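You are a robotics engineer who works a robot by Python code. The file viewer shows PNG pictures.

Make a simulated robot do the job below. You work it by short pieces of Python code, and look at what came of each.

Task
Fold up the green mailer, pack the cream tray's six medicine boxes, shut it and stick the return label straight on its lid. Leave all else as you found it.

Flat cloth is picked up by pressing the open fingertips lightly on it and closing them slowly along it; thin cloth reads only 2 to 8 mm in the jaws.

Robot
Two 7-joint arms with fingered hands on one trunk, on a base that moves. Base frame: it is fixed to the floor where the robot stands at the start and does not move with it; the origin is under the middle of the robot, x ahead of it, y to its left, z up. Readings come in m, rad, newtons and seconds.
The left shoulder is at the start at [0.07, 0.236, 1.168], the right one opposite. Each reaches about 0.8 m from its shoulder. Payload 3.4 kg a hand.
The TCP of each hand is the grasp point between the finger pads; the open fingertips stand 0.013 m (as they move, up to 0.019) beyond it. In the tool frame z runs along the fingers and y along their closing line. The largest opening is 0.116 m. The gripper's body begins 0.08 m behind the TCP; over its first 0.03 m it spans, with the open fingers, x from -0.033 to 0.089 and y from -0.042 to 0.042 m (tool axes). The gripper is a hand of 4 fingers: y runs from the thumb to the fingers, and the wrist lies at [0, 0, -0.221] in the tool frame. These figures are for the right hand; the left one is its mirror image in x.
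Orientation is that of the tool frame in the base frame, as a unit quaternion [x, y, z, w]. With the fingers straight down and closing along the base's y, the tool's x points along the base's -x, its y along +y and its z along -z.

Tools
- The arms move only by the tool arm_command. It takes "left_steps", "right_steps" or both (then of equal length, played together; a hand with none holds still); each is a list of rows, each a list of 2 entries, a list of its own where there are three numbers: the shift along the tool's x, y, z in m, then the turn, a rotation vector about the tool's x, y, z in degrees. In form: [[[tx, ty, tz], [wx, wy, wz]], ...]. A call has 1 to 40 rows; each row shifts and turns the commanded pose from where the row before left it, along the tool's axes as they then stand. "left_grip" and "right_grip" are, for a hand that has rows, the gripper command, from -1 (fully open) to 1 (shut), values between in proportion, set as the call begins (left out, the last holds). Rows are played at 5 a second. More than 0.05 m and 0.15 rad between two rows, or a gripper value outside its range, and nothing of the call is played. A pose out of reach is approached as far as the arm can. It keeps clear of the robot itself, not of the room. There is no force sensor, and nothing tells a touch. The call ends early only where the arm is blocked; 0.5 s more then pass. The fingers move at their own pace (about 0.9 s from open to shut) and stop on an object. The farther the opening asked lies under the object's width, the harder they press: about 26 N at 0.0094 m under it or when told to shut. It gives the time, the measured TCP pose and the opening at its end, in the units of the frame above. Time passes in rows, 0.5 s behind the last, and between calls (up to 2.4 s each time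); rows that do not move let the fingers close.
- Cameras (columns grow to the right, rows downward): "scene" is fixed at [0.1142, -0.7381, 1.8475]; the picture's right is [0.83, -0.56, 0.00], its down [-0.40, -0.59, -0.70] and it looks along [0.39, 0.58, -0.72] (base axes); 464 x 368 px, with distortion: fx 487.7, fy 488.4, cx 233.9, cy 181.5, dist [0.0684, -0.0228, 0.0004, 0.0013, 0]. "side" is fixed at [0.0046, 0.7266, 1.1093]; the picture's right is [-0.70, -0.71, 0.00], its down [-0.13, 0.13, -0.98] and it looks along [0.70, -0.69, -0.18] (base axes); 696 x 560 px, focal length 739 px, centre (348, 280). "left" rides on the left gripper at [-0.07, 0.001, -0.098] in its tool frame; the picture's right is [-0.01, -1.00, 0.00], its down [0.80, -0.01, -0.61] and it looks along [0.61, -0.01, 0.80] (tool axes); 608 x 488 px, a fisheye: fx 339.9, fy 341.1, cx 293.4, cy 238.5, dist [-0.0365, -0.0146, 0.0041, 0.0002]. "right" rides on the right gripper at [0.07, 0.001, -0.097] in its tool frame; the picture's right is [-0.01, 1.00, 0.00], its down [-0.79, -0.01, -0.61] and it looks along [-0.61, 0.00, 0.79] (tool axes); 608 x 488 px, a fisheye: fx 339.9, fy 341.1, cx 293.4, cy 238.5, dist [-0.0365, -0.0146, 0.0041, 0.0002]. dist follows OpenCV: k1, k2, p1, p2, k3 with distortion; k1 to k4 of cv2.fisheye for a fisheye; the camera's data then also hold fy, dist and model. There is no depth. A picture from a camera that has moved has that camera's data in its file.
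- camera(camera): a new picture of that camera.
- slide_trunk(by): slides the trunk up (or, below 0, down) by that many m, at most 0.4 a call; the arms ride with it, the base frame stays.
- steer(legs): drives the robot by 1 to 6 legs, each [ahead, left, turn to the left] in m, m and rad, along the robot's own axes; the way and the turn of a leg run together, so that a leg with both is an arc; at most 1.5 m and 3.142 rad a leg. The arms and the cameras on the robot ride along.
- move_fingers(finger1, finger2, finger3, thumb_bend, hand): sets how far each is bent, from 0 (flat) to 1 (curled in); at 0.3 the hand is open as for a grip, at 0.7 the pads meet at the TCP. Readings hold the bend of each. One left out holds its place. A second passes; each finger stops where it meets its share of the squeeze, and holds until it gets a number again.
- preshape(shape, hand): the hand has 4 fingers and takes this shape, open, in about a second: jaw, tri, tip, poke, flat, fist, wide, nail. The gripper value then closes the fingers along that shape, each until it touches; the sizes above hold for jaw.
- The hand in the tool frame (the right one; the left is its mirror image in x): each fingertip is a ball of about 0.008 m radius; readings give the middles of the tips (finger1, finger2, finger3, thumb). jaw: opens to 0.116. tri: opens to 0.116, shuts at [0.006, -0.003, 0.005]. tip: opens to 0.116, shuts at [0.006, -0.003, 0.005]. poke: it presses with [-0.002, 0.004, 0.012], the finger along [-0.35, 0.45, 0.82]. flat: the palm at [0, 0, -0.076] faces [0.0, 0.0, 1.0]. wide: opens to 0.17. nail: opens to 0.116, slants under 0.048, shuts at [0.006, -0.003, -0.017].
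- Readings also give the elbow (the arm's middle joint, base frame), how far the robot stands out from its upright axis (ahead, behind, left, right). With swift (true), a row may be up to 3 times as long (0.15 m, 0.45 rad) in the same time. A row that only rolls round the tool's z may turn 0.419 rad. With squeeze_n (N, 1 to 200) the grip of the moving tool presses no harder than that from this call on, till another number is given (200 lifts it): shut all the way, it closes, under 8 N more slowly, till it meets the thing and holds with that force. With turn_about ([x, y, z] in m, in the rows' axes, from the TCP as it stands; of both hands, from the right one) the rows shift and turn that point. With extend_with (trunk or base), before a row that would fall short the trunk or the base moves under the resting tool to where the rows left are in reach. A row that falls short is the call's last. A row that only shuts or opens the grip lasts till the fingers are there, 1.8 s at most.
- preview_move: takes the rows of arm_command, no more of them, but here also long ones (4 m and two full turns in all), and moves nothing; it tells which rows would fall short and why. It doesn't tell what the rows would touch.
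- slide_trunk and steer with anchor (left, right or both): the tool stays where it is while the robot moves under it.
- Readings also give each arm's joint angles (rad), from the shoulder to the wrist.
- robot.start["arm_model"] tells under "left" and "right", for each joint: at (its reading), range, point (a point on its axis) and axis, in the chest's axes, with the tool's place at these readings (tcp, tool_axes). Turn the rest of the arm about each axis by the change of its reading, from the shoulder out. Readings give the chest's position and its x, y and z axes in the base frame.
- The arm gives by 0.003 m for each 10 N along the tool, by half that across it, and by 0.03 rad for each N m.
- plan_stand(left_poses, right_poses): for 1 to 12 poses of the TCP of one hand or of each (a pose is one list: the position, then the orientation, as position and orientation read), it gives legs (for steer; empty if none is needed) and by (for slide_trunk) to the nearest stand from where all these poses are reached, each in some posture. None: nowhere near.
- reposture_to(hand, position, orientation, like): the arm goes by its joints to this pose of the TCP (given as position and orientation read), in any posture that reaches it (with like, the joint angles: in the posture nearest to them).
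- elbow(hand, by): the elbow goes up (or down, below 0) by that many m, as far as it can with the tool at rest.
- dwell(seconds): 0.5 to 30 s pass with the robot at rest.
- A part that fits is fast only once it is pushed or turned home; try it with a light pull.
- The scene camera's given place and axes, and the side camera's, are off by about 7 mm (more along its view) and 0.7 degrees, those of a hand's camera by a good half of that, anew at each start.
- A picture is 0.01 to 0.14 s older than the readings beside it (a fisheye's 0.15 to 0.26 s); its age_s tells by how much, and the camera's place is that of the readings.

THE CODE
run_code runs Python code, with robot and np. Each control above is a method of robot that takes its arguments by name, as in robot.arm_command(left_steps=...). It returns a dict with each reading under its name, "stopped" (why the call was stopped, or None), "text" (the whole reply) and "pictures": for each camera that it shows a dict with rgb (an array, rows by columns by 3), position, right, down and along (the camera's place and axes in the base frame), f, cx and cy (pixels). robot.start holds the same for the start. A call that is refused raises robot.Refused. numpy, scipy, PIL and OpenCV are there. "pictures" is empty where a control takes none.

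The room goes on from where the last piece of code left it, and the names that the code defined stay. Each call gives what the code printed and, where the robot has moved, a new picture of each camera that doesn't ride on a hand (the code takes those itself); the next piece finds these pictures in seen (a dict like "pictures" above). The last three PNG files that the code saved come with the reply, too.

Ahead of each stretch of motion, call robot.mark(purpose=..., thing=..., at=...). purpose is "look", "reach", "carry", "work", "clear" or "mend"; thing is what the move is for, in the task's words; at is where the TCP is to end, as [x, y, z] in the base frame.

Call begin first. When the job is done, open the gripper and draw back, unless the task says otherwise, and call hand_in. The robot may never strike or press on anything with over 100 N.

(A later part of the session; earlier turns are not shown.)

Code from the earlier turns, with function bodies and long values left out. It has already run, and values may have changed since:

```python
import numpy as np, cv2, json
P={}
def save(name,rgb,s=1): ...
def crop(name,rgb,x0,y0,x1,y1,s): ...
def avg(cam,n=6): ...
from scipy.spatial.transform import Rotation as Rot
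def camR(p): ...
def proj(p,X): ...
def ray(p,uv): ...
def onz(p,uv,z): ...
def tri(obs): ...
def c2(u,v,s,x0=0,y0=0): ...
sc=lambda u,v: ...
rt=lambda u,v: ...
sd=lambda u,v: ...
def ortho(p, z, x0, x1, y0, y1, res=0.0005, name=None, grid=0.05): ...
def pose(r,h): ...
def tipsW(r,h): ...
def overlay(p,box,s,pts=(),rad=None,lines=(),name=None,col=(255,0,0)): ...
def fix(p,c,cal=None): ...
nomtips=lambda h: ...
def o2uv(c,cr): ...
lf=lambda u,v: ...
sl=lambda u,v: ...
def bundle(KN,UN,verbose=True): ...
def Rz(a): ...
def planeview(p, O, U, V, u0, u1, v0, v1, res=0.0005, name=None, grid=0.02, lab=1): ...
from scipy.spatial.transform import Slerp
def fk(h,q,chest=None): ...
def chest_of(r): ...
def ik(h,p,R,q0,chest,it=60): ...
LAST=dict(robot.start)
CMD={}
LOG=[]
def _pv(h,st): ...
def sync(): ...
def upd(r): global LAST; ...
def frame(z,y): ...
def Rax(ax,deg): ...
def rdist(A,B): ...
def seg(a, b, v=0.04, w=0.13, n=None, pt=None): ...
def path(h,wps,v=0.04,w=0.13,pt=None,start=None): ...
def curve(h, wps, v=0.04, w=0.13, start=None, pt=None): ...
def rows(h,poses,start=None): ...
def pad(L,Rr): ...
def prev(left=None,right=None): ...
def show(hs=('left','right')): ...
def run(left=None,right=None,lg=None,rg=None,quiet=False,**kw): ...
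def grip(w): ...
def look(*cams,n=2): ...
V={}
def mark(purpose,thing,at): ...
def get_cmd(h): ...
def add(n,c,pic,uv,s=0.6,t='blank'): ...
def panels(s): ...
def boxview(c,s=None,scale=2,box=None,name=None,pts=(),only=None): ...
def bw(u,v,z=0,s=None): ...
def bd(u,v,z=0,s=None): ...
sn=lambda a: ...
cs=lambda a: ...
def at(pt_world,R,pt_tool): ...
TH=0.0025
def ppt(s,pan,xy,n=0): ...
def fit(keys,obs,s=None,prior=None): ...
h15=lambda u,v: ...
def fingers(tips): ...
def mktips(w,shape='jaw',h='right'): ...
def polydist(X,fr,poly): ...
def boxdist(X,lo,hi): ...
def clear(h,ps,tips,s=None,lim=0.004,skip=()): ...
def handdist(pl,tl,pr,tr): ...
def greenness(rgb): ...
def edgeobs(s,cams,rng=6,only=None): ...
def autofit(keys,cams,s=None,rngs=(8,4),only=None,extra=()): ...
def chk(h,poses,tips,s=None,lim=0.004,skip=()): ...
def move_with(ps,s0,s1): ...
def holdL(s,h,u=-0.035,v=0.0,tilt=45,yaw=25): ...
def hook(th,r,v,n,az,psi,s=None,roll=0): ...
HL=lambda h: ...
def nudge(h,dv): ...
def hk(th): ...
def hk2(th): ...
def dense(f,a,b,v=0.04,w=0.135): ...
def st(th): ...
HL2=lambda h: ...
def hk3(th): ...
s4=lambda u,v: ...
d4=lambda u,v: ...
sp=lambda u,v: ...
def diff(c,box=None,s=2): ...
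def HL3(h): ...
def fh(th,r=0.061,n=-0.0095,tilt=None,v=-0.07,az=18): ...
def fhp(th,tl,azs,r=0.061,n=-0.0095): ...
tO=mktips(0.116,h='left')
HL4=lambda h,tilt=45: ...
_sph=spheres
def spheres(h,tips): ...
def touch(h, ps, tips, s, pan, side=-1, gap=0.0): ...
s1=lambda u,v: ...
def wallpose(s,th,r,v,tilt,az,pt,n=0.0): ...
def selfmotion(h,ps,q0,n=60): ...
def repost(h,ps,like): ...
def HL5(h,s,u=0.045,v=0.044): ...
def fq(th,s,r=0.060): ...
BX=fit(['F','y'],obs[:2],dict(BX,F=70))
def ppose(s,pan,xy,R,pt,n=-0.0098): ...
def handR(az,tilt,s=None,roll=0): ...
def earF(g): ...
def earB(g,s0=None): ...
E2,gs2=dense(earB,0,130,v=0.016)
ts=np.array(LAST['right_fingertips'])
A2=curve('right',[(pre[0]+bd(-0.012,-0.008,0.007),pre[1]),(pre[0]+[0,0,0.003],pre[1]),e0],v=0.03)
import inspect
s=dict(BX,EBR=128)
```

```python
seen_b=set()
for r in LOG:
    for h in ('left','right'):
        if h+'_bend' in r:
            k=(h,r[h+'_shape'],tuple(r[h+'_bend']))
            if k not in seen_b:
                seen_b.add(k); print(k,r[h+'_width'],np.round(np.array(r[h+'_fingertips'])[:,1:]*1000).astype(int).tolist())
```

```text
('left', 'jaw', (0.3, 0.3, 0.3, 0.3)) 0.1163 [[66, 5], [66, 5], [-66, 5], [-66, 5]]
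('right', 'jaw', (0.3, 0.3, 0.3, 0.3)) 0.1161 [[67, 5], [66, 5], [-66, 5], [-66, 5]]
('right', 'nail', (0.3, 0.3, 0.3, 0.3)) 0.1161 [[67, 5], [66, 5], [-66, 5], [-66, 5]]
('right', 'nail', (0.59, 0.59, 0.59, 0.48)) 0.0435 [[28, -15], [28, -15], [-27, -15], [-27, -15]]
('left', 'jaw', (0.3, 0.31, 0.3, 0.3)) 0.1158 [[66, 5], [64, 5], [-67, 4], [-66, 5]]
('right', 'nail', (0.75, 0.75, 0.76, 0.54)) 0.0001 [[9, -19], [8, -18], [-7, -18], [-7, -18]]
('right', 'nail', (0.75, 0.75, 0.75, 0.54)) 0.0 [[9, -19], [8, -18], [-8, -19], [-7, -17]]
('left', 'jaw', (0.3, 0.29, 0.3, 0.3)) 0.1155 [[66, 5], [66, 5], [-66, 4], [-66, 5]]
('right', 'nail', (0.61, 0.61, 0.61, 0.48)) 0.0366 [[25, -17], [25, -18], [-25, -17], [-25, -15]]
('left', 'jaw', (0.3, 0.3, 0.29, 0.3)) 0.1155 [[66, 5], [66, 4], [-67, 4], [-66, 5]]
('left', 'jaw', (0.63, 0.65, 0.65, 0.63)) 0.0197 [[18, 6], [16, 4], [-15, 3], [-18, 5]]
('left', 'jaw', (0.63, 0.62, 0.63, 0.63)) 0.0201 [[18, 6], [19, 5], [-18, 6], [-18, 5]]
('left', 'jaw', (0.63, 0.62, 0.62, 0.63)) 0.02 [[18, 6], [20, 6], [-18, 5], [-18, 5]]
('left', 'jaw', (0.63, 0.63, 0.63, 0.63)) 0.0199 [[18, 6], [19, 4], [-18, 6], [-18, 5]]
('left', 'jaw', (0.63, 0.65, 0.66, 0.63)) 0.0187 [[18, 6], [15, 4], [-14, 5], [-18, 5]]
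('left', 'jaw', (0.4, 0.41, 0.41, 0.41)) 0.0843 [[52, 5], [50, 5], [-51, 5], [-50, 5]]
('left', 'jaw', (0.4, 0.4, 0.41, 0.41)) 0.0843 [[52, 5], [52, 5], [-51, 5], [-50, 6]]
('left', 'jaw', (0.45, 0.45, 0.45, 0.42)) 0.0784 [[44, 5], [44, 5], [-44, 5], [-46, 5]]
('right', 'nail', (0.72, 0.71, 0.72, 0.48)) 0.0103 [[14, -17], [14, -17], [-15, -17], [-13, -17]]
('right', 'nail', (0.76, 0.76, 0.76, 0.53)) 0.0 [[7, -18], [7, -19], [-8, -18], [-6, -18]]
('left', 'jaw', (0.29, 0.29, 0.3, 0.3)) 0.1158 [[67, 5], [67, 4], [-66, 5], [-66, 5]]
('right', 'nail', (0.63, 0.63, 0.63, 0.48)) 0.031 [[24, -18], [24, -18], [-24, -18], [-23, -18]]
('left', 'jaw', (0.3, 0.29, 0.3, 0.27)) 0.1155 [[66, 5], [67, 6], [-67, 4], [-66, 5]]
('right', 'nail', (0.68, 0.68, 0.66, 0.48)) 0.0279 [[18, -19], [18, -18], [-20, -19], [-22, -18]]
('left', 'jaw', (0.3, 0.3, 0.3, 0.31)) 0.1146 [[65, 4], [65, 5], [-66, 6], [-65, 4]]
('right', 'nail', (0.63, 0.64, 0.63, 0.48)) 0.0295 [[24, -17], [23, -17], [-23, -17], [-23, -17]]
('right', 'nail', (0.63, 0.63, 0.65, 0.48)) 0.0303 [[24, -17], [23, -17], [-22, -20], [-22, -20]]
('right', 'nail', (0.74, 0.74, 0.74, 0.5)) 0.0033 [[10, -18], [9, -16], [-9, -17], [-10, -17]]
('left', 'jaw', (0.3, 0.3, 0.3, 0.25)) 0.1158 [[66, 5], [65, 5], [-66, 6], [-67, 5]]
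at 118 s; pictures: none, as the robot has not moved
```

```python
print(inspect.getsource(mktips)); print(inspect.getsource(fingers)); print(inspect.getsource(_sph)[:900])
S0=dict(BX,EBR=68)
def fwall(s,F,r,v,extra=0,press=0):
    up=bd(-cs(F),0,sn(F),s); R=frame(-bd(-cs(F+extra),0,sn(F+extra),s),bd(-1,0,0,s))
    return at(bw(-0.0813,v,TH/2,s)+(r-press)*up,R,[0,0,0.005])
PL=fwall(S0,69,0.052,0.04)
pl,Rl=CMD['left']
w1=(pl+[-0.012,0,0.045],pl is None or Rz(12)@Rl)
w2=(bw(-0.075,0.042,0.125),frame([0.12,0,-1],Rz(62)@Rl[:,1]))
w3=fwall(S0,69,0.108,0.04)
LA=curve('left',[w1,w2,w3,PL],v=0.035,w=0.14)
print(len(LA)); chk('left',LA,tO,S0,lim=0.012)
tA=np.array([[0.019,0.0515,0.005],[-0.019,0.0515,0.005],[-0.019,-0.0125,0.005],[0.019,-0.0125,0.005]])
def hR(az,tilt,s=None): return handR(az,tilt,s)
pin=np.array([0,0.0515,0.005])
for az in (40,50,60):
  for tilt in (60,70):
    ps=at(bw(-0.045,-0.262,-0.02),hR(az,tilt),pin)
    q,e=ik('right',ps[0],ps[1],LAST['right_joint angles'],chest_of(LAST))
    print(az,tilt,np.round(q,2),round(e,4),clear('right',ps,tA,S0,lim=0.02))
```

```text
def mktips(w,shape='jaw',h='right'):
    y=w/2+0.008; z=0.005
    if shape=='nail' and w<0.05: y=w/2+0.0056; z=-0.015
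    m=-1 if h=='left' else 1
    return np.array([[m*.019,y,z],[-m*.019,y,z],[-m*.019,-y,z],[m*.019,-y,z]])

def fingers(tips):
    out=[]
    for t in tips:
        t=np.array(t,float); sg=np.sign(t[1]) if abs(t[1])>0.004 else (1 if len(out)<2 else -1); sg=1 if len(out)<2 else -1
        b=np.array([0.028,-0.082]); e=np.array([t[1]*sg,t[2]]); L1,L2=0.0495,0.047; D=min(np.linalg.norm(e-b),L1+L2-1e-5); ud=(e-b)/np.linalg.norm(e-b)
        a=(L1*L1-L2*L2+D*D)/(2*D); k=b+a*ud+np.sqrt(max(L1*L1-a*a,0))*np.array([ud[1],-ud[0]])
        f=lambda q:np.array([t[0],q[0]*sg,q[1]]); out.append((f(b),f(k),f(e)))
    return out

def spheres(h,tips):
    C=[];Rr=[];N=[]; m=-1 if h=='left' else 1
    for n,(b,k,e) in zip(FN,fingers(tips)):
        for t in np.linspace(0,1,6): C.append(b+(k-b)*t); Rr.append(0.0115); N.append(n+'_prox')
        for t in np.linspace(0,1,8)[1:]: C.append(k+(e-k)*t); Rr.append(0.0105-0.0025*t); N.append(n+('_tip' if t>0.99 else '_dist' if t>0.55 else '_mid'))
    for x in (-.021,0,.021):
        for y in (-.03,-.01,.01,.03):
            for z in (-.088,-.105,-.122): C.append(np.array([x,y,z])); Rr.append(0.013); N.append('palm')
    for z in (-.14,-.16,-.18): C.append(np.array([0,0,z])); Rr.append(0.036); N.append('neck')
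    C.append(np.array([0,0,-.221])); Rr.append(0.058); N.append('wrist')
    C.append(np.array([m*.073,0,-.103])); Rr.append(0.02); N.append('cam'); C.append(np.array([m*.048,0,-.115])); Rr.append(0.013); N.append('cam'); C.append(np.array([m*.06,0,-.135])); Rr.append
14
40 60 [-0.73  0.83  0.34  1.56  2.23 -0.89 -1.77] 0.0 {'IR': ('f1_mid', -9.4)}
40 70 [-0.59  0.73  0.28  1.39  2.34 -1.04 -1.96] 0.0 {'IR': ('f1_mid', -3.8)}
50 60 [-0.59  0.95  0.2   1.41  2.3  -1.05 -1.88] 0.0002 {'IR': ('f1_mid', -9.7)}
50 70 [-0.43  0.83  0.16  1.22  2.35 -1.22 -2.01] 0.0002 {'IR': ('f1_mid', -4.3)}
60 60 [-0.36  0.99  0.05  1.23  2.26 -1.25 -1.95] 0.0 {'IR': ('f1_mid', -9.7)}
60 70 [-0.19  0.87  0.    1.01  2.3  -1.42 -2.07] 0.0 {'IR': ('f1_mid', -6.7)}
at 118 s; pictures: none, as the robot has not moved
```

```python
def sside(s,sg,ph,side='R',**k):
    t=dict(s); t['S'+side]=sg; t['A'+side]=ph/2; t['I'+side]=ph/2; t.update(k); return t
def lift1(sg,s0=None):
    f=lambda Y:np.interp(sg,[0,20,45,70,88],Y)
    s=sside(s0 or S0,sg,f([0,8,19,29,45])); R=handR(f([62,68,78,86,90]),f([76,76,75,72,62]),s)
    # panel y of IR: find the sign that gives the wanted u
    O,Rp=panels(s)[1]['IR']; sy=np.sign(Rp[:,1]@bd(1,0,0,s))
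    return touch('right',ppose(s,'IR',(f([57,48,37,31,35]),sy*f([-38,-34,-28,-22,-20])),R,pin),tA,s,'IR'),s
for sg in (0,10,20,30,45,55,62,70,80,88):
    ps,s=lift1(sg); q,e=ik('right',ps[0],ps[1],LAST['right_joint angles'],chest_of(LAST))
    print(sg,np.round(ps[0],3),np.round(q,2),round(e,4),clear('right',ps,tA,s,lim=0.012,skip=('EFR','EBR')))
p0,R0=lift1(0)[0]
pr,Rr_=CMD['right']
under=(p0-[0,0,0.010],R0); dd=bd(cs(62),sn(62),0)
out_=(under[0]-0.045*dd+[0,0,0.004],R0)
HOV=(out_[0]+[0,0,0.0],R0)
RA=curve('right',[(pr+bd(0,-0.075,0.004),Rr_),(bw(-0.01,-0.245,0.065),Slerp([0,1],Rot.from_matrix([Rr_,R0]))(0.4).as_matrix()),(out_[0]+[0.012,0.008,0.062],Slerp([0,1],Rot.from_matrix([Rr_,R0]))(0.8).as_matrix()),out_],v=0.04,w=0.14)
print(len(RA)); chk('right',RA,ts,S0,lim=0.012); print(clear('right',out_,tA,S0,lim=0.03),clear('right',under,tA,S0,lim=0.03))
LA2=[CMD['left']]*2+LA
prev(LA2,RA)
```

```text
0 [ 0.52  -0.609  0.726] [ 0.06  0.8  -0.1   0.69  2.26 -1.62 -2.18] 0.0 {'IR': ('f1_mid', -0.0)}
10 [ 0.523 -0.606  0.761] [-0.02  0.86 -0.05  0.88  2.3  -1.6  -2.08] 0.0001 {'IR': ('f1_mid', 0.0)}
20 [ 0.525 -0.596  0.79 ] [-0.08  0.91 -0.02  1.03  2.33 -1.59 -2.  ] 0.0 {'IR': ('f1_nail', -0.0)}
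30 [ 0.528 -0.584  0.811] [-0.08  0.95 -0.02  1.11  2.32 -1.6  -1.95] 0.0002 {'IR': ('f1_nail', 0.0)}
45 [ 0.531 -0.558  0.838] [-0.05  0.97 -0.04  1.22  2.31 -1.62 -1.87] 0.0 {'IR': ('f1_nail', 0.0)}
55 [ 0.533 -0.539  0.852] [-0.04  0.99 -0.06  1.31  2.29 -1.6  -1.81] 0.0 {'IR': ('f1_nail', -0.0)}
62 [ 0.535 -0.523  0.859] [-0.01  0.99 -0.08  1.36  2.28 -1.59 -1.78] 0.0 {'IR': ('f1_nail', -0.0)}
70 [ 0.536 -0.505  0.864] [ 0.02  0.99 -0.11  1.41  2.25 -1.59 -1.74] 0.0001 {'IR': ('f1_nail', -0.0)}
80 [ 0.536 -0.481  0.872] [ 0.03  1.02 -0.13  1.55  2.18 -1.52 -1.65] 0.0 {'SR': ('th_tip', 10.6), 'IR': ('f1_tip', -0.0)}
88 [ 0.537 -0.462  0.873] [ 0.07  1.04 -0.18  1.63  2.11 -1.48 -1.58] 0.0 {'SR': ('th_tip', 1.9), 'AR': ('th_tip', 11.6), 'IR': ('f2_tip', -0.0)}
10
right 0 {'EBR': ('f3_dist', -8.8)}
right 1 {'EBR': ('f2_nail', 5.2)}
{'IR': ('f1_dist', 23.1)} {'IR': ('f1_prox', 8.0)}
right hand would fall short: row 10 (row 10: the arm is stretched; short by 0.012 m and 0.017 rad; the last pose is in reach with the trunk moved by -0.1 m; with extend_with the robot looks for a place from which the rows are in reach)
at 118 s; pictures: scene, side
```

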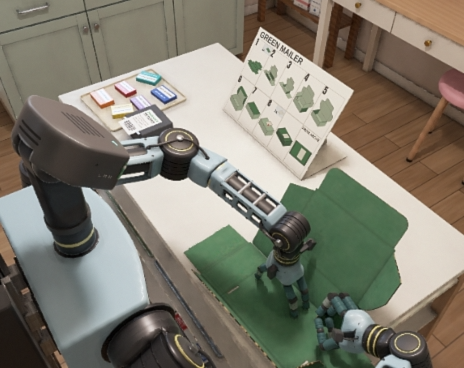

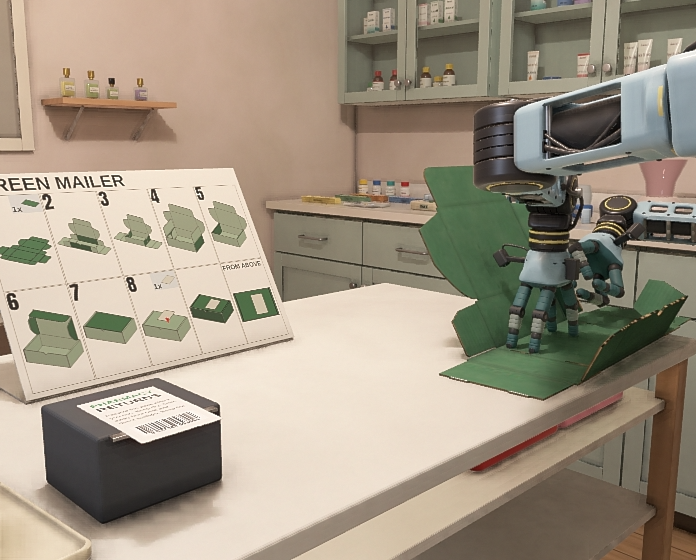

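```python
def lift1(sg,s0=None):
    f=lambda Y:np.interp(sg,[0,20,45,70,88],Y)
    s=sside(s0 or S0,sg,f([0,8,19,29,45])); R=handR(f([44,57,73,85,90]),f([74,74,74,71,62]),s)
    O,Rp=panels(s)[1]['IR']; sy=np.sign(Rp[:,1]@bd(1,0,0,s))
    return touch('right',ppose(s,'IR',(f([62,53,41,32,35]),sy*f([-36,-32,-27,-22,-20])),R,pin),tA,s,'IR'),s
for sg in (0,10,20,30,45,55,62,70,80,88):
    ps,s=lift1(sg); q,e=ik('right',ps[0],ps[1],LAST['right_joint angles'],chest_of(LAST))
    O,Rp=panels(s)[1]['IR']
    print(sg,np.round(ps[0],3),np.round(q,2),np.round((ps[0]+tA[:2]@ps[1].T-O)@Rp*1000).tolist(),clear('right',ps,tA,s,lim=0.012,skip=('EFR','EBR')))
p0,R0=lift1(0)[0]
under=(p0-[0,0,0.008],R0); dd=bd(cs(60),sn(60),0)
out_=(under[0]-0.042*dd+[0,0,0.006],R0)
sl=lambda A,B,t:Slerp([0,1],Rot.from_matrix([A,B]))(t).as_matrix()
RA=curve('right',[(pr+bd(0,-0.075,0.004),Rr_),(bw(-0.015,-0.245,0.065),sl(Rr_,R0,0.4)),(out_[0]+[0.012,0.008,0.07],sl(Rr_,R0,0.8)),out_],v=0.04,w=0.14)
print(len(RA)); chk('right',RA,ts,S0,lim=0.012); print(clear('right',out_,tA,S0,lim=0.03),clear('right',out_,tO,S0,lim=0.03),clear('right',under,tA,S0,lim=0.03))
prev(LA2,RA); 
prev(None,RA+[under]+[lift1(g)[0] for g in (0,20,45,70,88)])
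print([handdist(a,tO,b,ts)[0] for a,b in zip(*pad(LA2,RA))])
```

```text
0 [ 0.517 -0.612  0.721] [-0.38  0.74  0.18  1.14  2.37 -1.21 -2.05] [[48.0, -49.0, -30.0], [76.0, -23.0, -30.0]] {'IR': ('f1_prox', -0.0)}
10 [ 0.52  -0.612  0.757] [-0.38  0.84  0.18  1.19  2.38 -1.29 -1.99] [[46.0, -49.0, -21.0], [69.0, -19.0, -27.0]] {'IR': ('f1_prox', -0.0)}
20 [ 0.523 -0.601  0.792] [-0.38  0.91  0.18  1.27  2.39 -1.34 -1.93] [[44.0, -48.0, -11.0], [62.0, -16.0, -20.0]] {'IR': ('f1_nail', -0.0)}
30 [ 0.527 -0.589  0.814] [-0.32  0.97  0.13  1.28  2.39 -1.41 -1.9 ] [[42.0, -47.0, -12.0], [54.0, -13.0, -23.0]] {'IR': ('f1_nail', -0.0)}
45 [ 0.531 -0.562  0.841] [-0.19  1.01  0.05  1.32  2.36 -1.5  -1.84] [[39.0, -45.0, -12.0], [43.0, -9.0, -22.0]] {'IR': ('f1_nail', -0.0)}
55 [ 0.533 -0.541  0.855] [-0.14  1.02  0.    1.38  2.33 -1.52 -1.79] [[37.0, -44.0, -12.0], [38.0, -6.0, -20.0]] {'IR': ('f1_nail', -0.0)}
62 [ 0.534 -0.525  0.862] [-0.08  1.02 -0.04  1.42  2.3  -1.54 -1.76] [[35.0, -42.0, -11.0], [35.0, -5.0, -17.0]] {'IR': ('f1_nail', 0.0)}
70 [ 0.536 -0.506  0.866] [-0.01  1.01 -0.09  1.44  2.25 -1.56 -1.73] [[32.0, -41.0, -10.0], [32.0, -3.0, -13.0]] {'IR': ('f1_nail', -0.0)}
80 [ 0.536 -0.482  0.872] [ 0.02  1.03 -0.13  1.56  2.18 -1.51 -1.64] [[34.0, -40.0, -9.0], [33.0, -2.0, -11.0]] {'SR': ('th_tip', 10.7), 'IR': ('f1_tip', 0.0)}
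88 [ 0.537 -0.462  0.873] [ 0.07  1.04 -0.18  1.63  2.11 -1.48 -1.58] [[35.0, -39.0, -9.0], [35.0, -1.0, -9.0]] {'SR': ('th_tip', 1.9), 'AR': ('th_tip', 11.6), 'IR': ('f2_tip', -0.0)}
10
right 0 {'EBR': ('f3_dist', -9.3)}
right 1 {'EBR': ('f2_nail', 6.3)}
{'IR': ('f1_dist', 21.4)} {'IR': ('f2_nail', 8.3)} {'IR': ('f1_prox', 7.7)}
every row is in reach
every row is in reach
[98, 133, 159, 185, 214, 245, 273, 297, 317, 337, 341, 345, 350, 351, 341, 334]
at 118 s; pictures: scene, side
```

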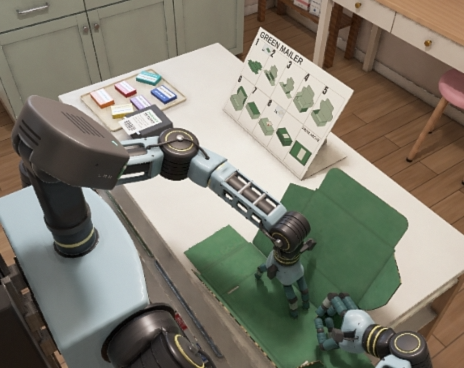

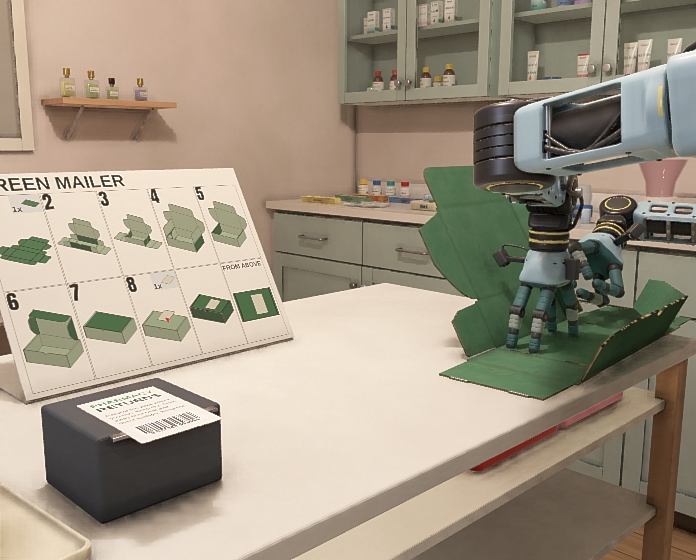

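```python
mark('reach','front wall and right side flap of the mailer',PL[0])
run(LA2,RA)
look()
BX=dict(S0)
boxview('scene',scale=4,box=(170,150,464,368),name='a.png'); boxview('right',scale=1.5,name='b.png'); boxview('left',scale=1.5,name='c.png')
```

```text
t 123.0
left p [ 0.4444 -0.2918  0.8525] err mm [ 0.5 -0.7  0. ] deg [ 0.2 -0.1 -0. ] w 0.1158 q [ 1.54 -0.09 -1.84  1.96 -2.01  1.54  2.18] elb [ 0.48 -0.02  1.13]
right p [ 0.4988 -0.6505  0.7212] err mm [ 0.6 -0.5  1.8] deg [-0.   0.1 -0.1] w 0.0041 q [-0.34  0.75  0.25  0.99  2.34 -1.36 -2.09] elb [ 0.17 -0.63  0.95]
at 123 s; pictures: scene, side, a.png, b.png, c.png
```

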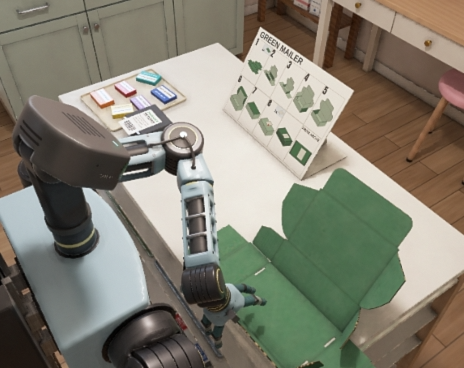

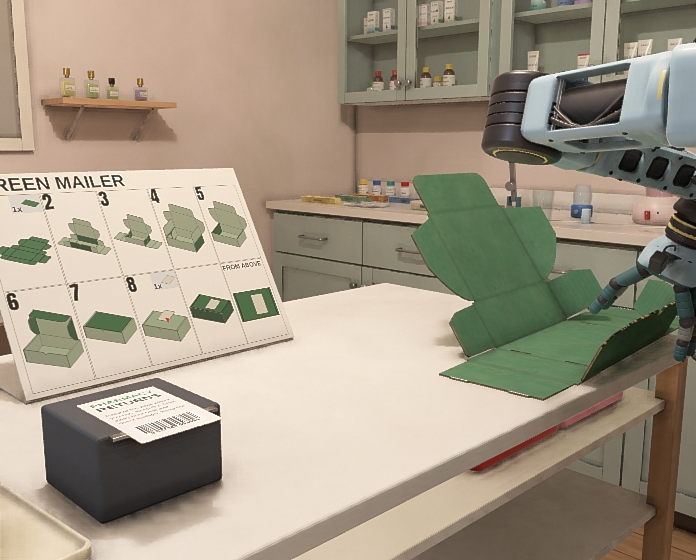

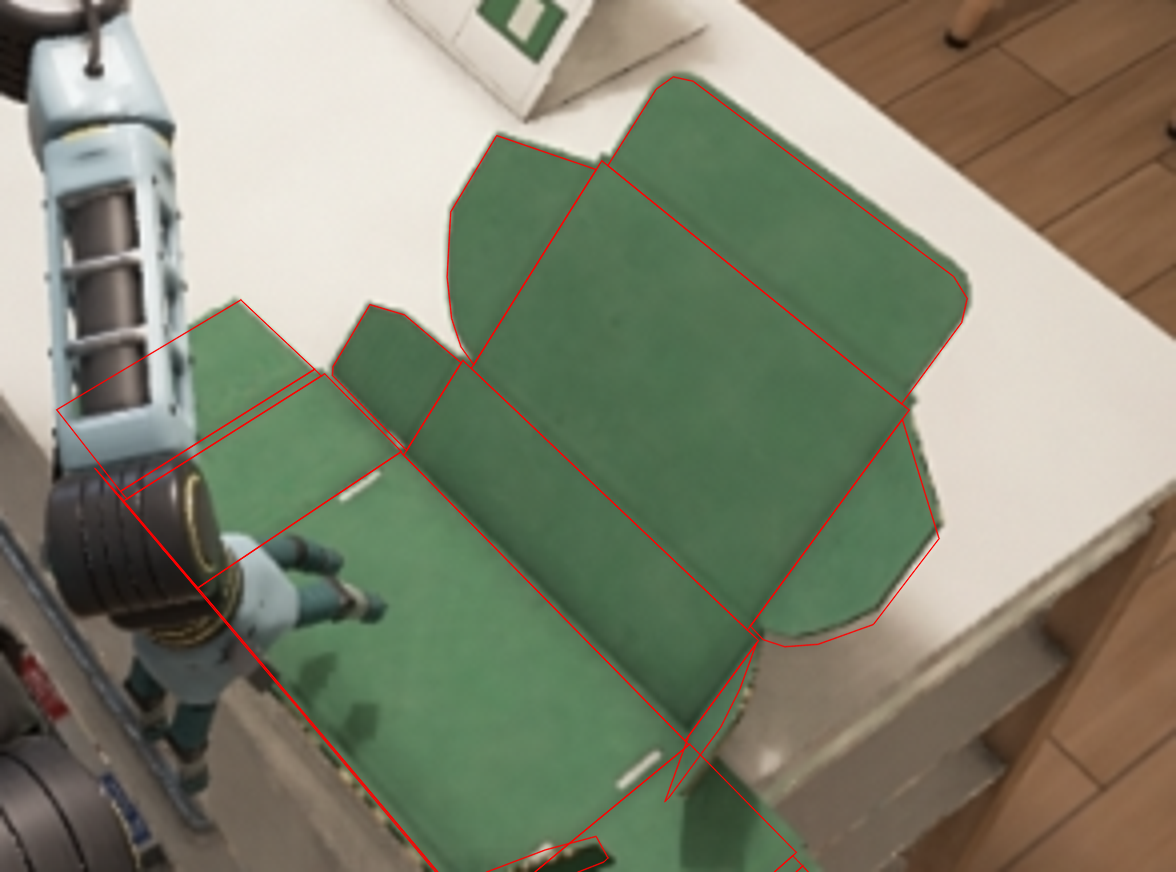

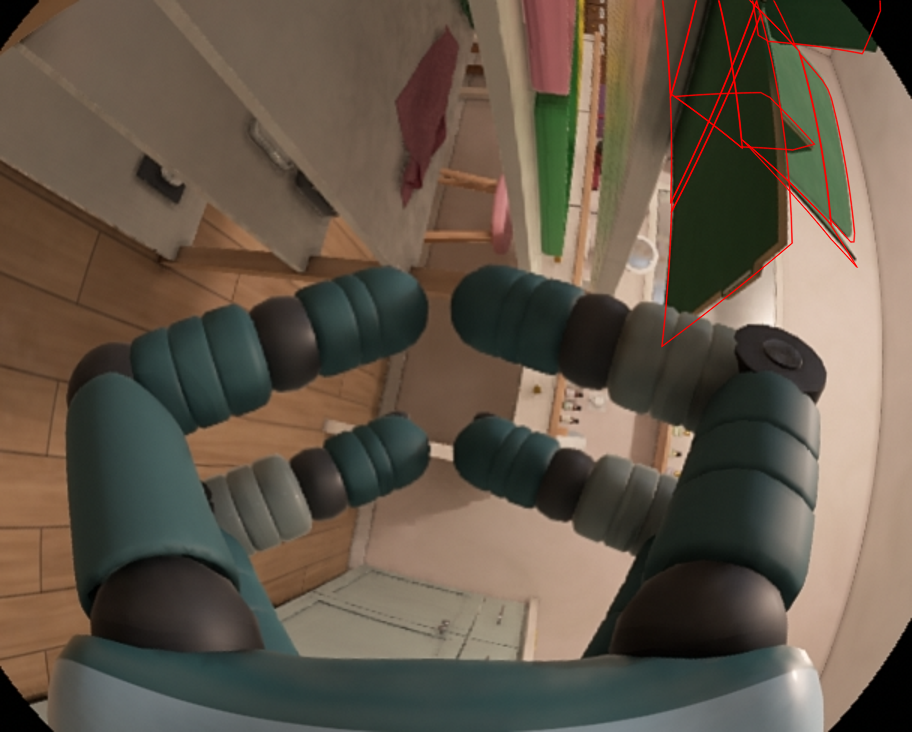

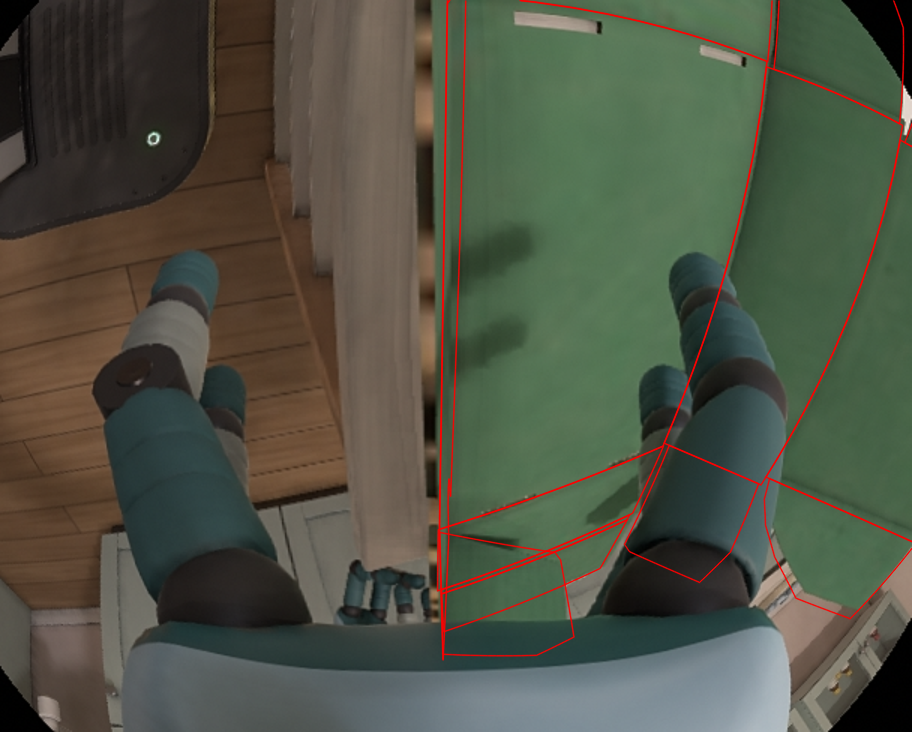

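```python
s=autofit(['x','y','yaw','B','DR','L','T'],['scene','side'],BX)
mark('reach','right side flap of the mailer',under[0])
r=upd(robot.move_fingers(hand='right',finger1=0.4,finger2=0.4,finger3=0.67,thumb_bend=0.67))
print(r['stopped'],r['right_bend'],r['right_fingertips'],r['right_shape'],r['right_width'])
look('right','left')
boxview('right',s,scale=1.5,name='b.png')
crop(V['left']['rgb'],(240,0,400,160),6,'c.png') if False else None
boxview('left',dict(s,F=67),scale=1.5,name='c.png')
```

```text
['scene', 'side'] 189 {'x': 0.5501, 'y': -0.3231, 'yaw': 4.6, 'B': 53.4, 'DR': 34.6, 'L': 1.4, 'T': -0.1}
None [0.57, 0.57, 0.77, 0.67] [[0.0188, 0.0291, -0.0038], [-0.019, 0.0277, -0.0047], [-0.0197, 0.0008, -0.0093], [0.0194, -0.0124, 0.0039]] fingers 0.0266
at 124 s; pictures: scene, side, b.png, c.png
```

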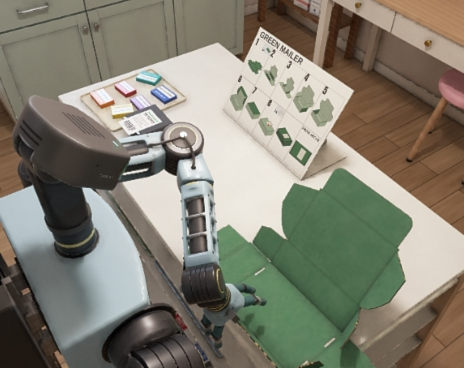

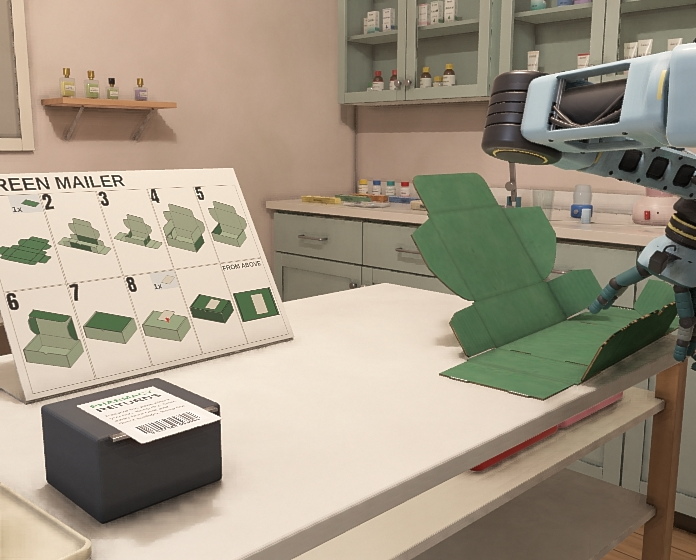

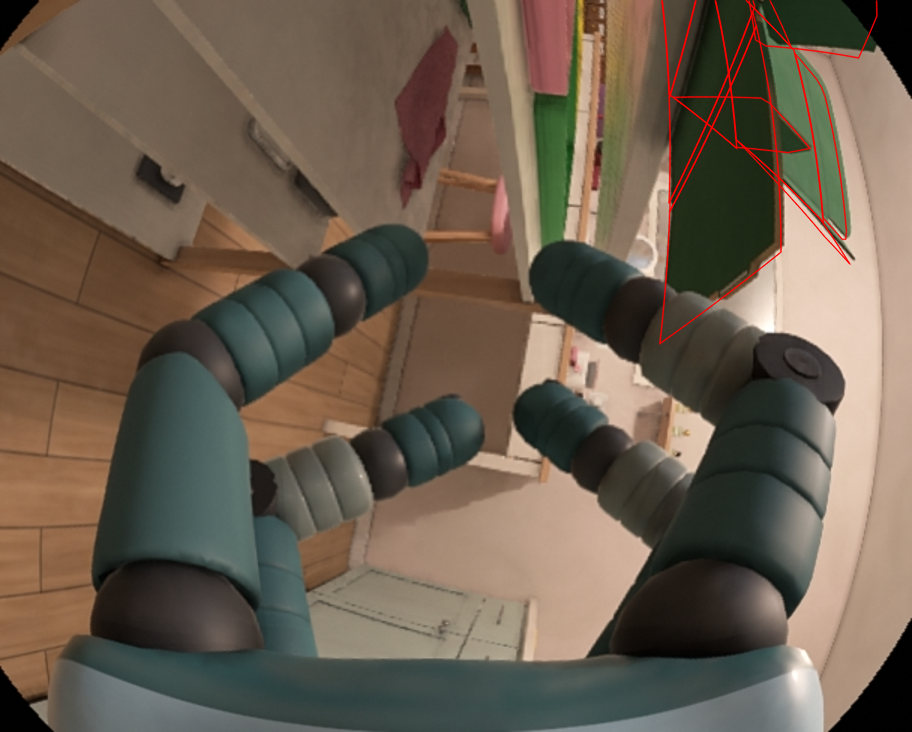

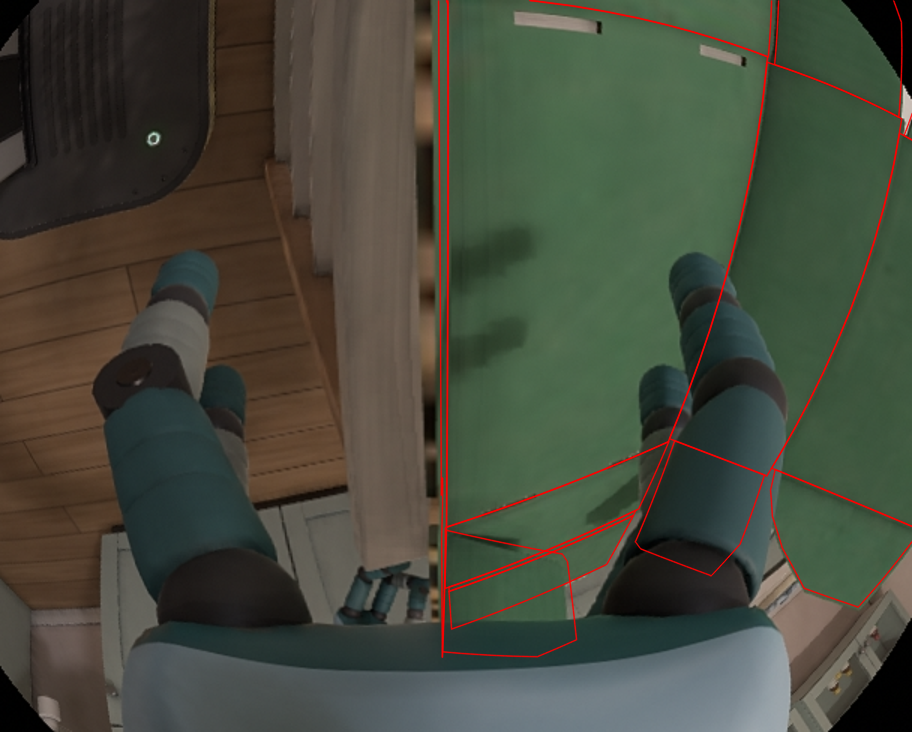

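```python
print(r['text'])
r2=robot.camera(camera='right'); print(r2['text'])
r3=robot.preview_move(right_steps=[[[0,0,0],[0,0,0]]]); print(r3['text'])
look('right'); boxview('right',s,scale=1.5,name='b.png')
```

```text
t: 124.3
left_position: [0.4445, -0.2918, 0.8525]
left_orientation: [0.717, -0.673, 0.124, -0.135]
left_width: 0.1158
left_shape: jaw
left_bend: [0.3, 0.3, 0.3, 0.3]
left_fingertips: [[-0.02, 0.0661, 0.0049], [0.0189, 0.0654, 0.0048], [0.0191, -0.0664, 0.0059], [-0.0197, -0.0666, 0.0053]]
left_joint angles: [1.543, -0.093, -1.841, 1.958, -2.011, 1.539, 2.176]
left_elbow: [0.4817, -0.0222, 1.132]
right_position: [0.4987, -0.6506, 0.7212]
right_orientation: [0.289, 0.745, 0.561, 0.217]
right_width: 0.0266
right_shape: fingers
right_bend: [0.57, 0.57, 0.77, 0.67]
right_fingertips: [[0.0188, 0.0291, -0.0038], [-0.019, 0.0277, -0.0047], [-0.0197, 0.0008, -0.0093], [0.0194, -0.0124, 0.0039]]
right_joint angles: [-0.34, 0.752, 0.246, 0.988, 2.339, -1.358, -2.086]
right_elbow: [0.1708, -0.6354, 0.9575]
trunk travel left (down, up): [-0.655, 0.285]
robot x, y, heading: [0.1331, -0.2073, 0.003]
stands out: [0.403, 0.263, 0.291, 0.657]
chest position: [0.1418, -0.2088, 1.1497]
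chest axes: [[1.0, 0.0001, -0.0015], [-0.0001, 1.0, 0.002], [0.0015, -0.002, 1.0]]
taken
every row is in reach
right fingertips at the last pose, as now bent (base frame): [[0.488, -0.634, 0.748], [0.515, -0.66, 0.747], [0.507, -0.669, 0.723], [0.485, -0.637, 0.707]]
at 124 s; pictures: scene, side, b.png
```

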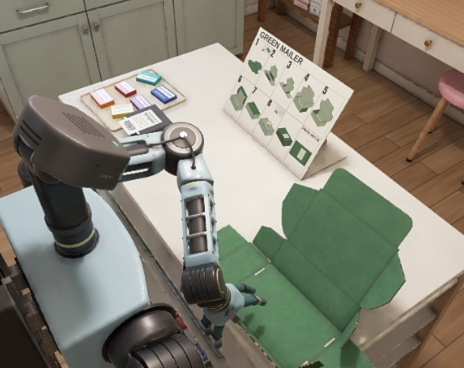

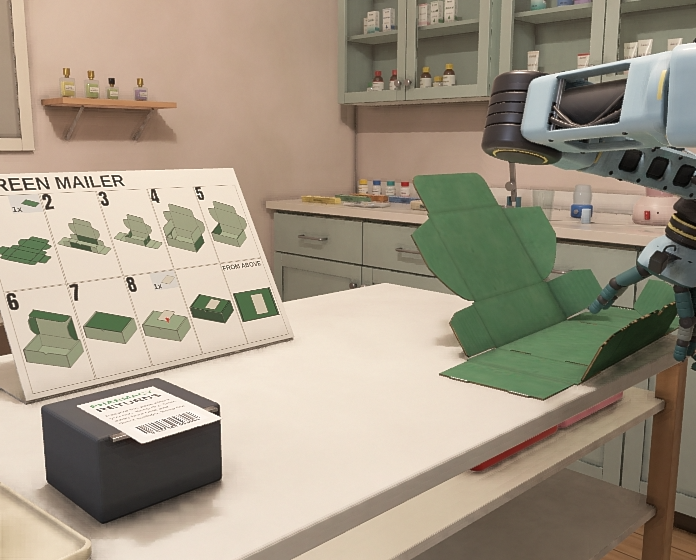

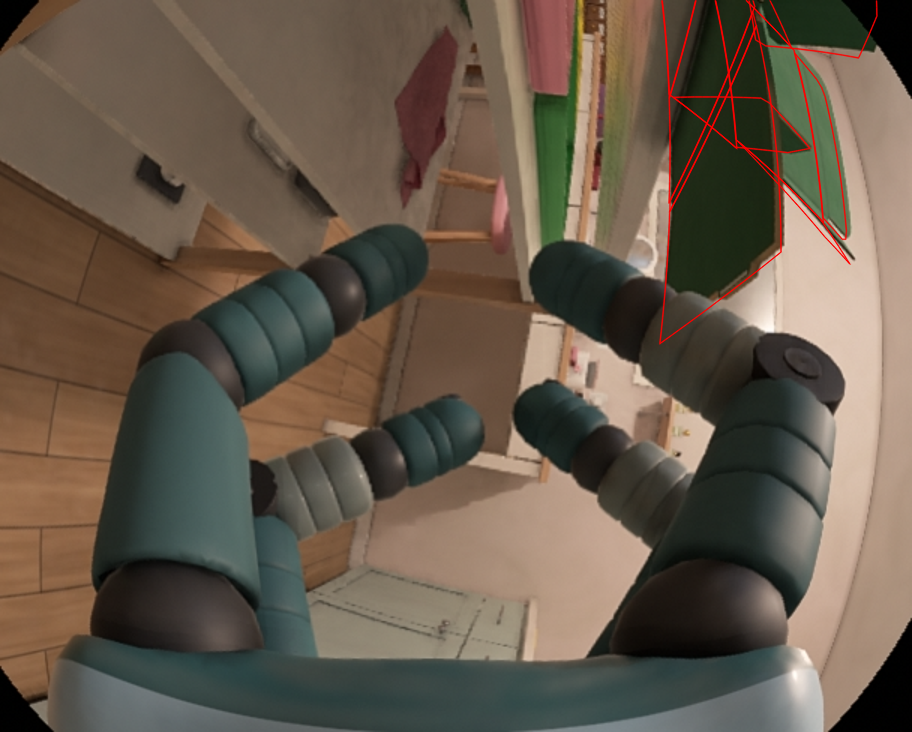

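```python
r=upd(robot.move_fingers(hand='right',finger1=0.4,finger2=0.4,finger3=0.67,thumb_bend=0.67))
print(r['stopped'],r['t'],r['right_bend'],r['right_fingertips'],r['right_shape'],r['right_width'])
look('right'); boxview('right',s,scale=1.5,name='b.png')
```

```text
None 125.8 [0.41, 0.42, 0.67, 0.67] [[0.0192, 0.0495, 0.0048], [-0.0183, 0.0481, 0.0039], [-0.0193, -0.0133, 0.0047], [0.0201, -0.0115, 0.0052]] fingers 0.0474
at 126 s; pictures: scene, side, b.png
```

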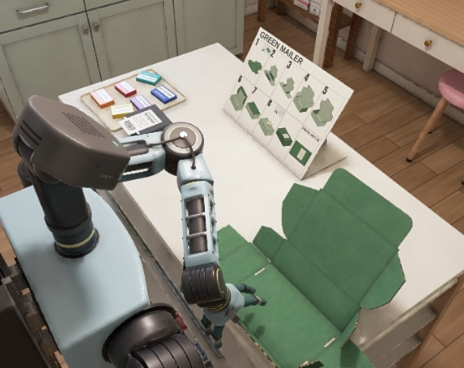

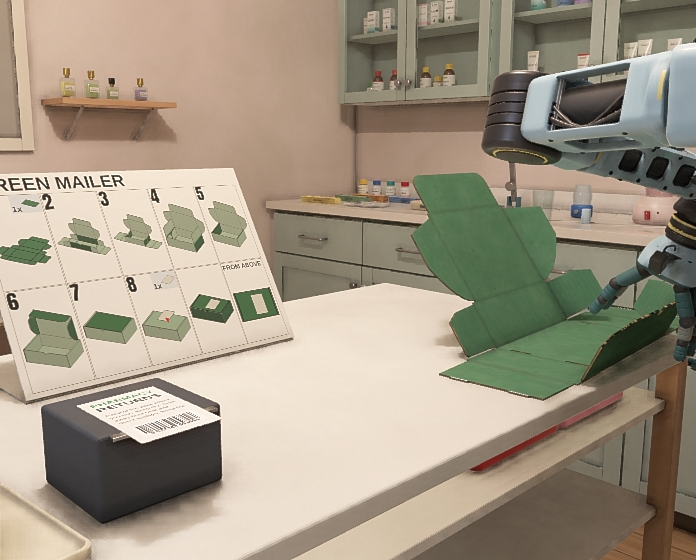

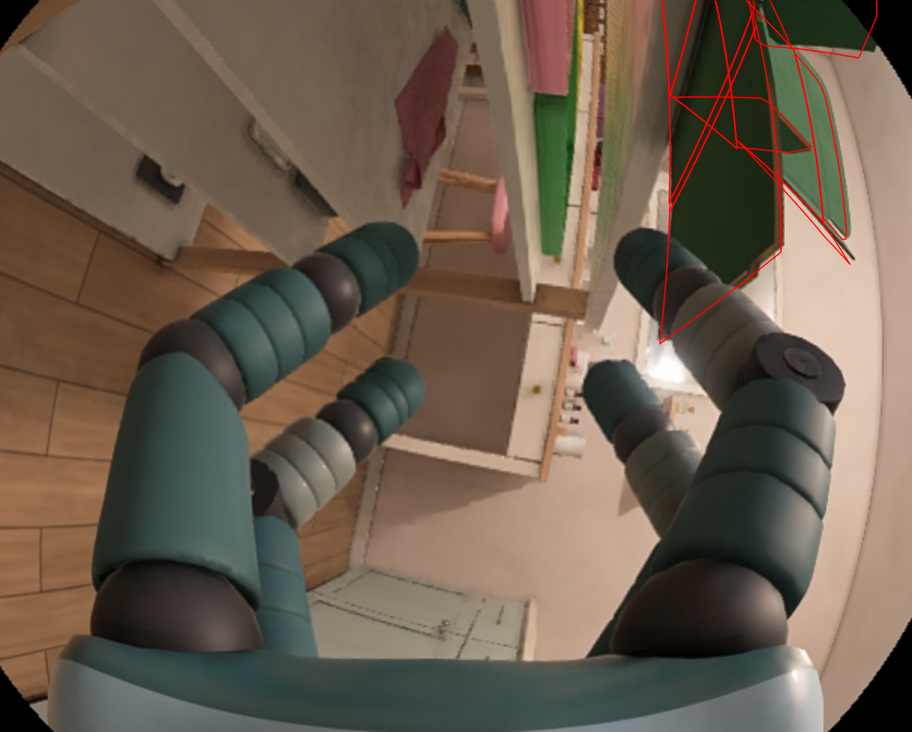

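```python
S0=dict(s,F=67.5,x=0.5495,y=-0.3236,yaw=4.4); BX=dict(S0)
tA=np.array([[0.019,0.0505,0.005],[-0.019,0.0505,0.005],[-0.019,-0.0125,0.005],[0.019,-0.0125,0.005]]); pin=np.array([0,0.0505,0.005])
PL2=fwall(S0,67.5,0.052,0.04,extra=1.5); print(PL2[0]-CMD['left'][0])
p0,R0=lift1(0)[0]; under=(p0-[0,0,0.005],R0)
Rr=path('right',[under],v=0.012); print(len(Rr)); chk('right',Rr,tA,S0,lim=0.004)
mark('reach','front wall and right side flap of the mailer',under[0])
run([PL2]*5,Rr,lg=1.0,squeeze_n=200)
print(LAST['right_fingertips'],LAST['left_fingertips'])
look()
boxview('scene',scale=4,box=(170,150,464,368),name='a.png'); boxview('right',scale=1.5,name='b.png'); boxview('left',scale=1.5,name='c.png')
```

```text
[-0.0002 -0.0005 -0.0005]
4
t 127.4
left p [ 0.4445 -0.2922  0.852 ] err mm [ 0.8 -0.6  0. ] deg [ 0.2 -0.  -0.2] w 0.0789 q [ 1.54 -0.1  -1.84  1.95 -2.01  1.54  2.18] elb [ 0.48 -0.02  1.13]
right p [ 0.5236 -0.6117  0.7155] err mm [ 1.6 -0.1 -0.9] deg [-0.   0.2 -0.4] w 0.0485 q [-0.33  0.72  0.18  1.1   2.32 -1.24 -2.05] elb [ 0.17 -0.63  0.95]
[[0.019, 0.0517, 0.0049], [-0.0186, 0.0503, 0.0052], [-0.0193, -0.0133, 0.0047], [0.0201, -0.0115, 0.0052]] [[-0.0187, 0.0463, 0.0048], [0.019, 0.0472, 0.0057], [0.0193, -0.0485, 0.0048], [-0.019, -0.0464, 0.0053]]
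at 130 s; pictures: scene, side, a.png, b.png, c.png
```

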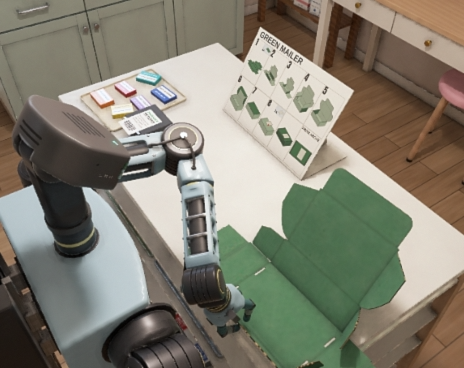

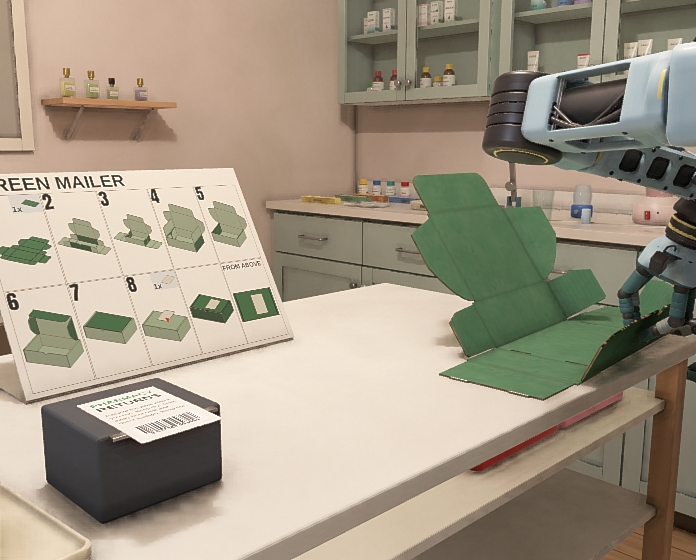

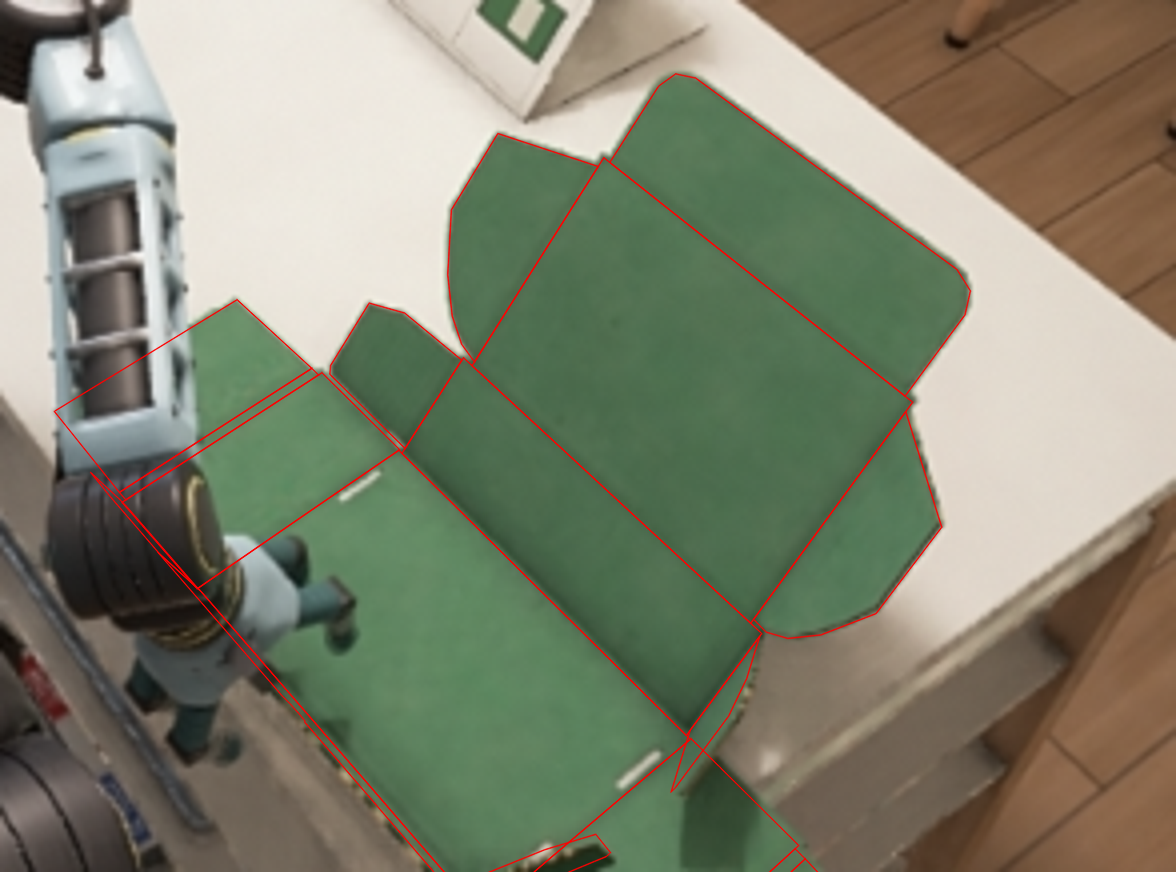

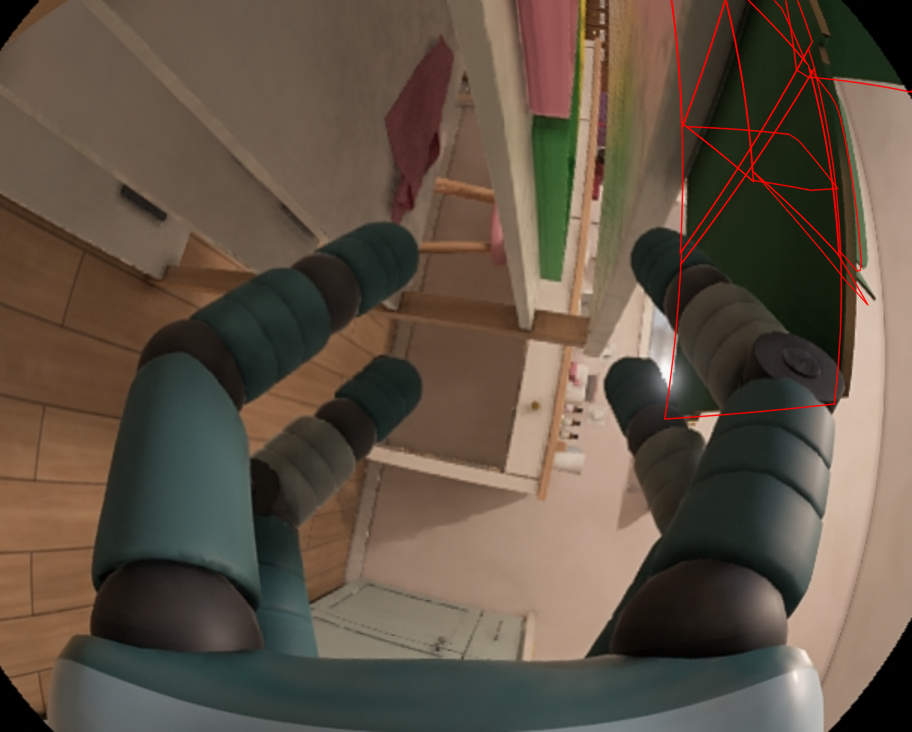

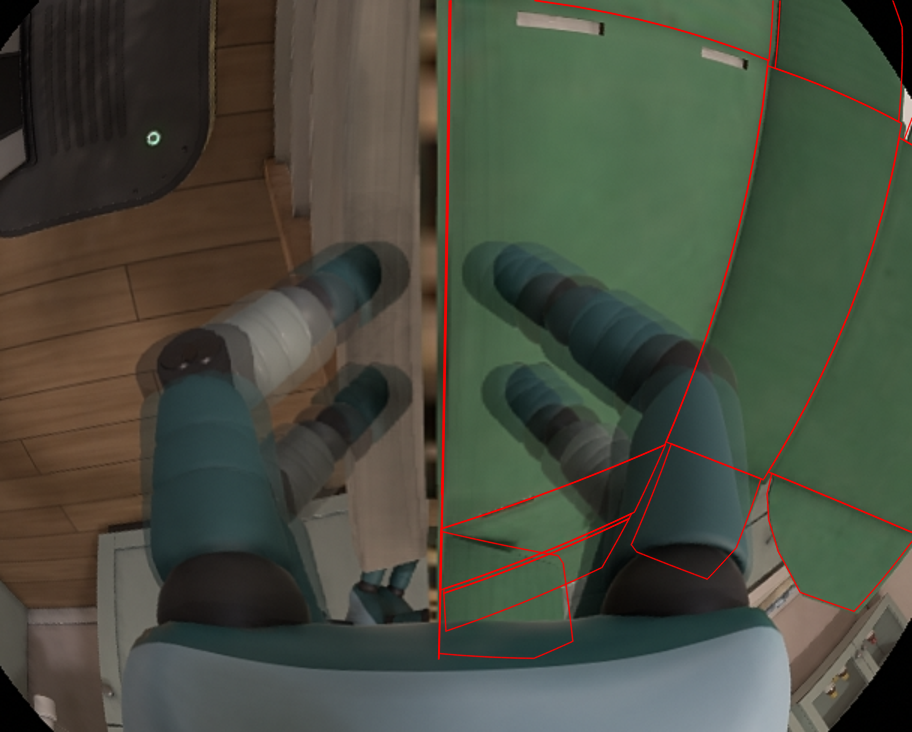

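```python
look('left','side')
boxview('left',scale=1.5,name='c.png')
print(robot.preview_move(left_steps=[[[0,0,0],[0,0,0]]])['text'])
```

```text
every row is in reach
left fingertips at the last pose, as now bent (base frame): [[0.432, -0.274, 0.842], [0.435, -0.311, 0.842], [0.461, -0.309, 0.852], [0.452, -0.272, 0.85]]
at 130 s; pictures: scene, side, c.png
```

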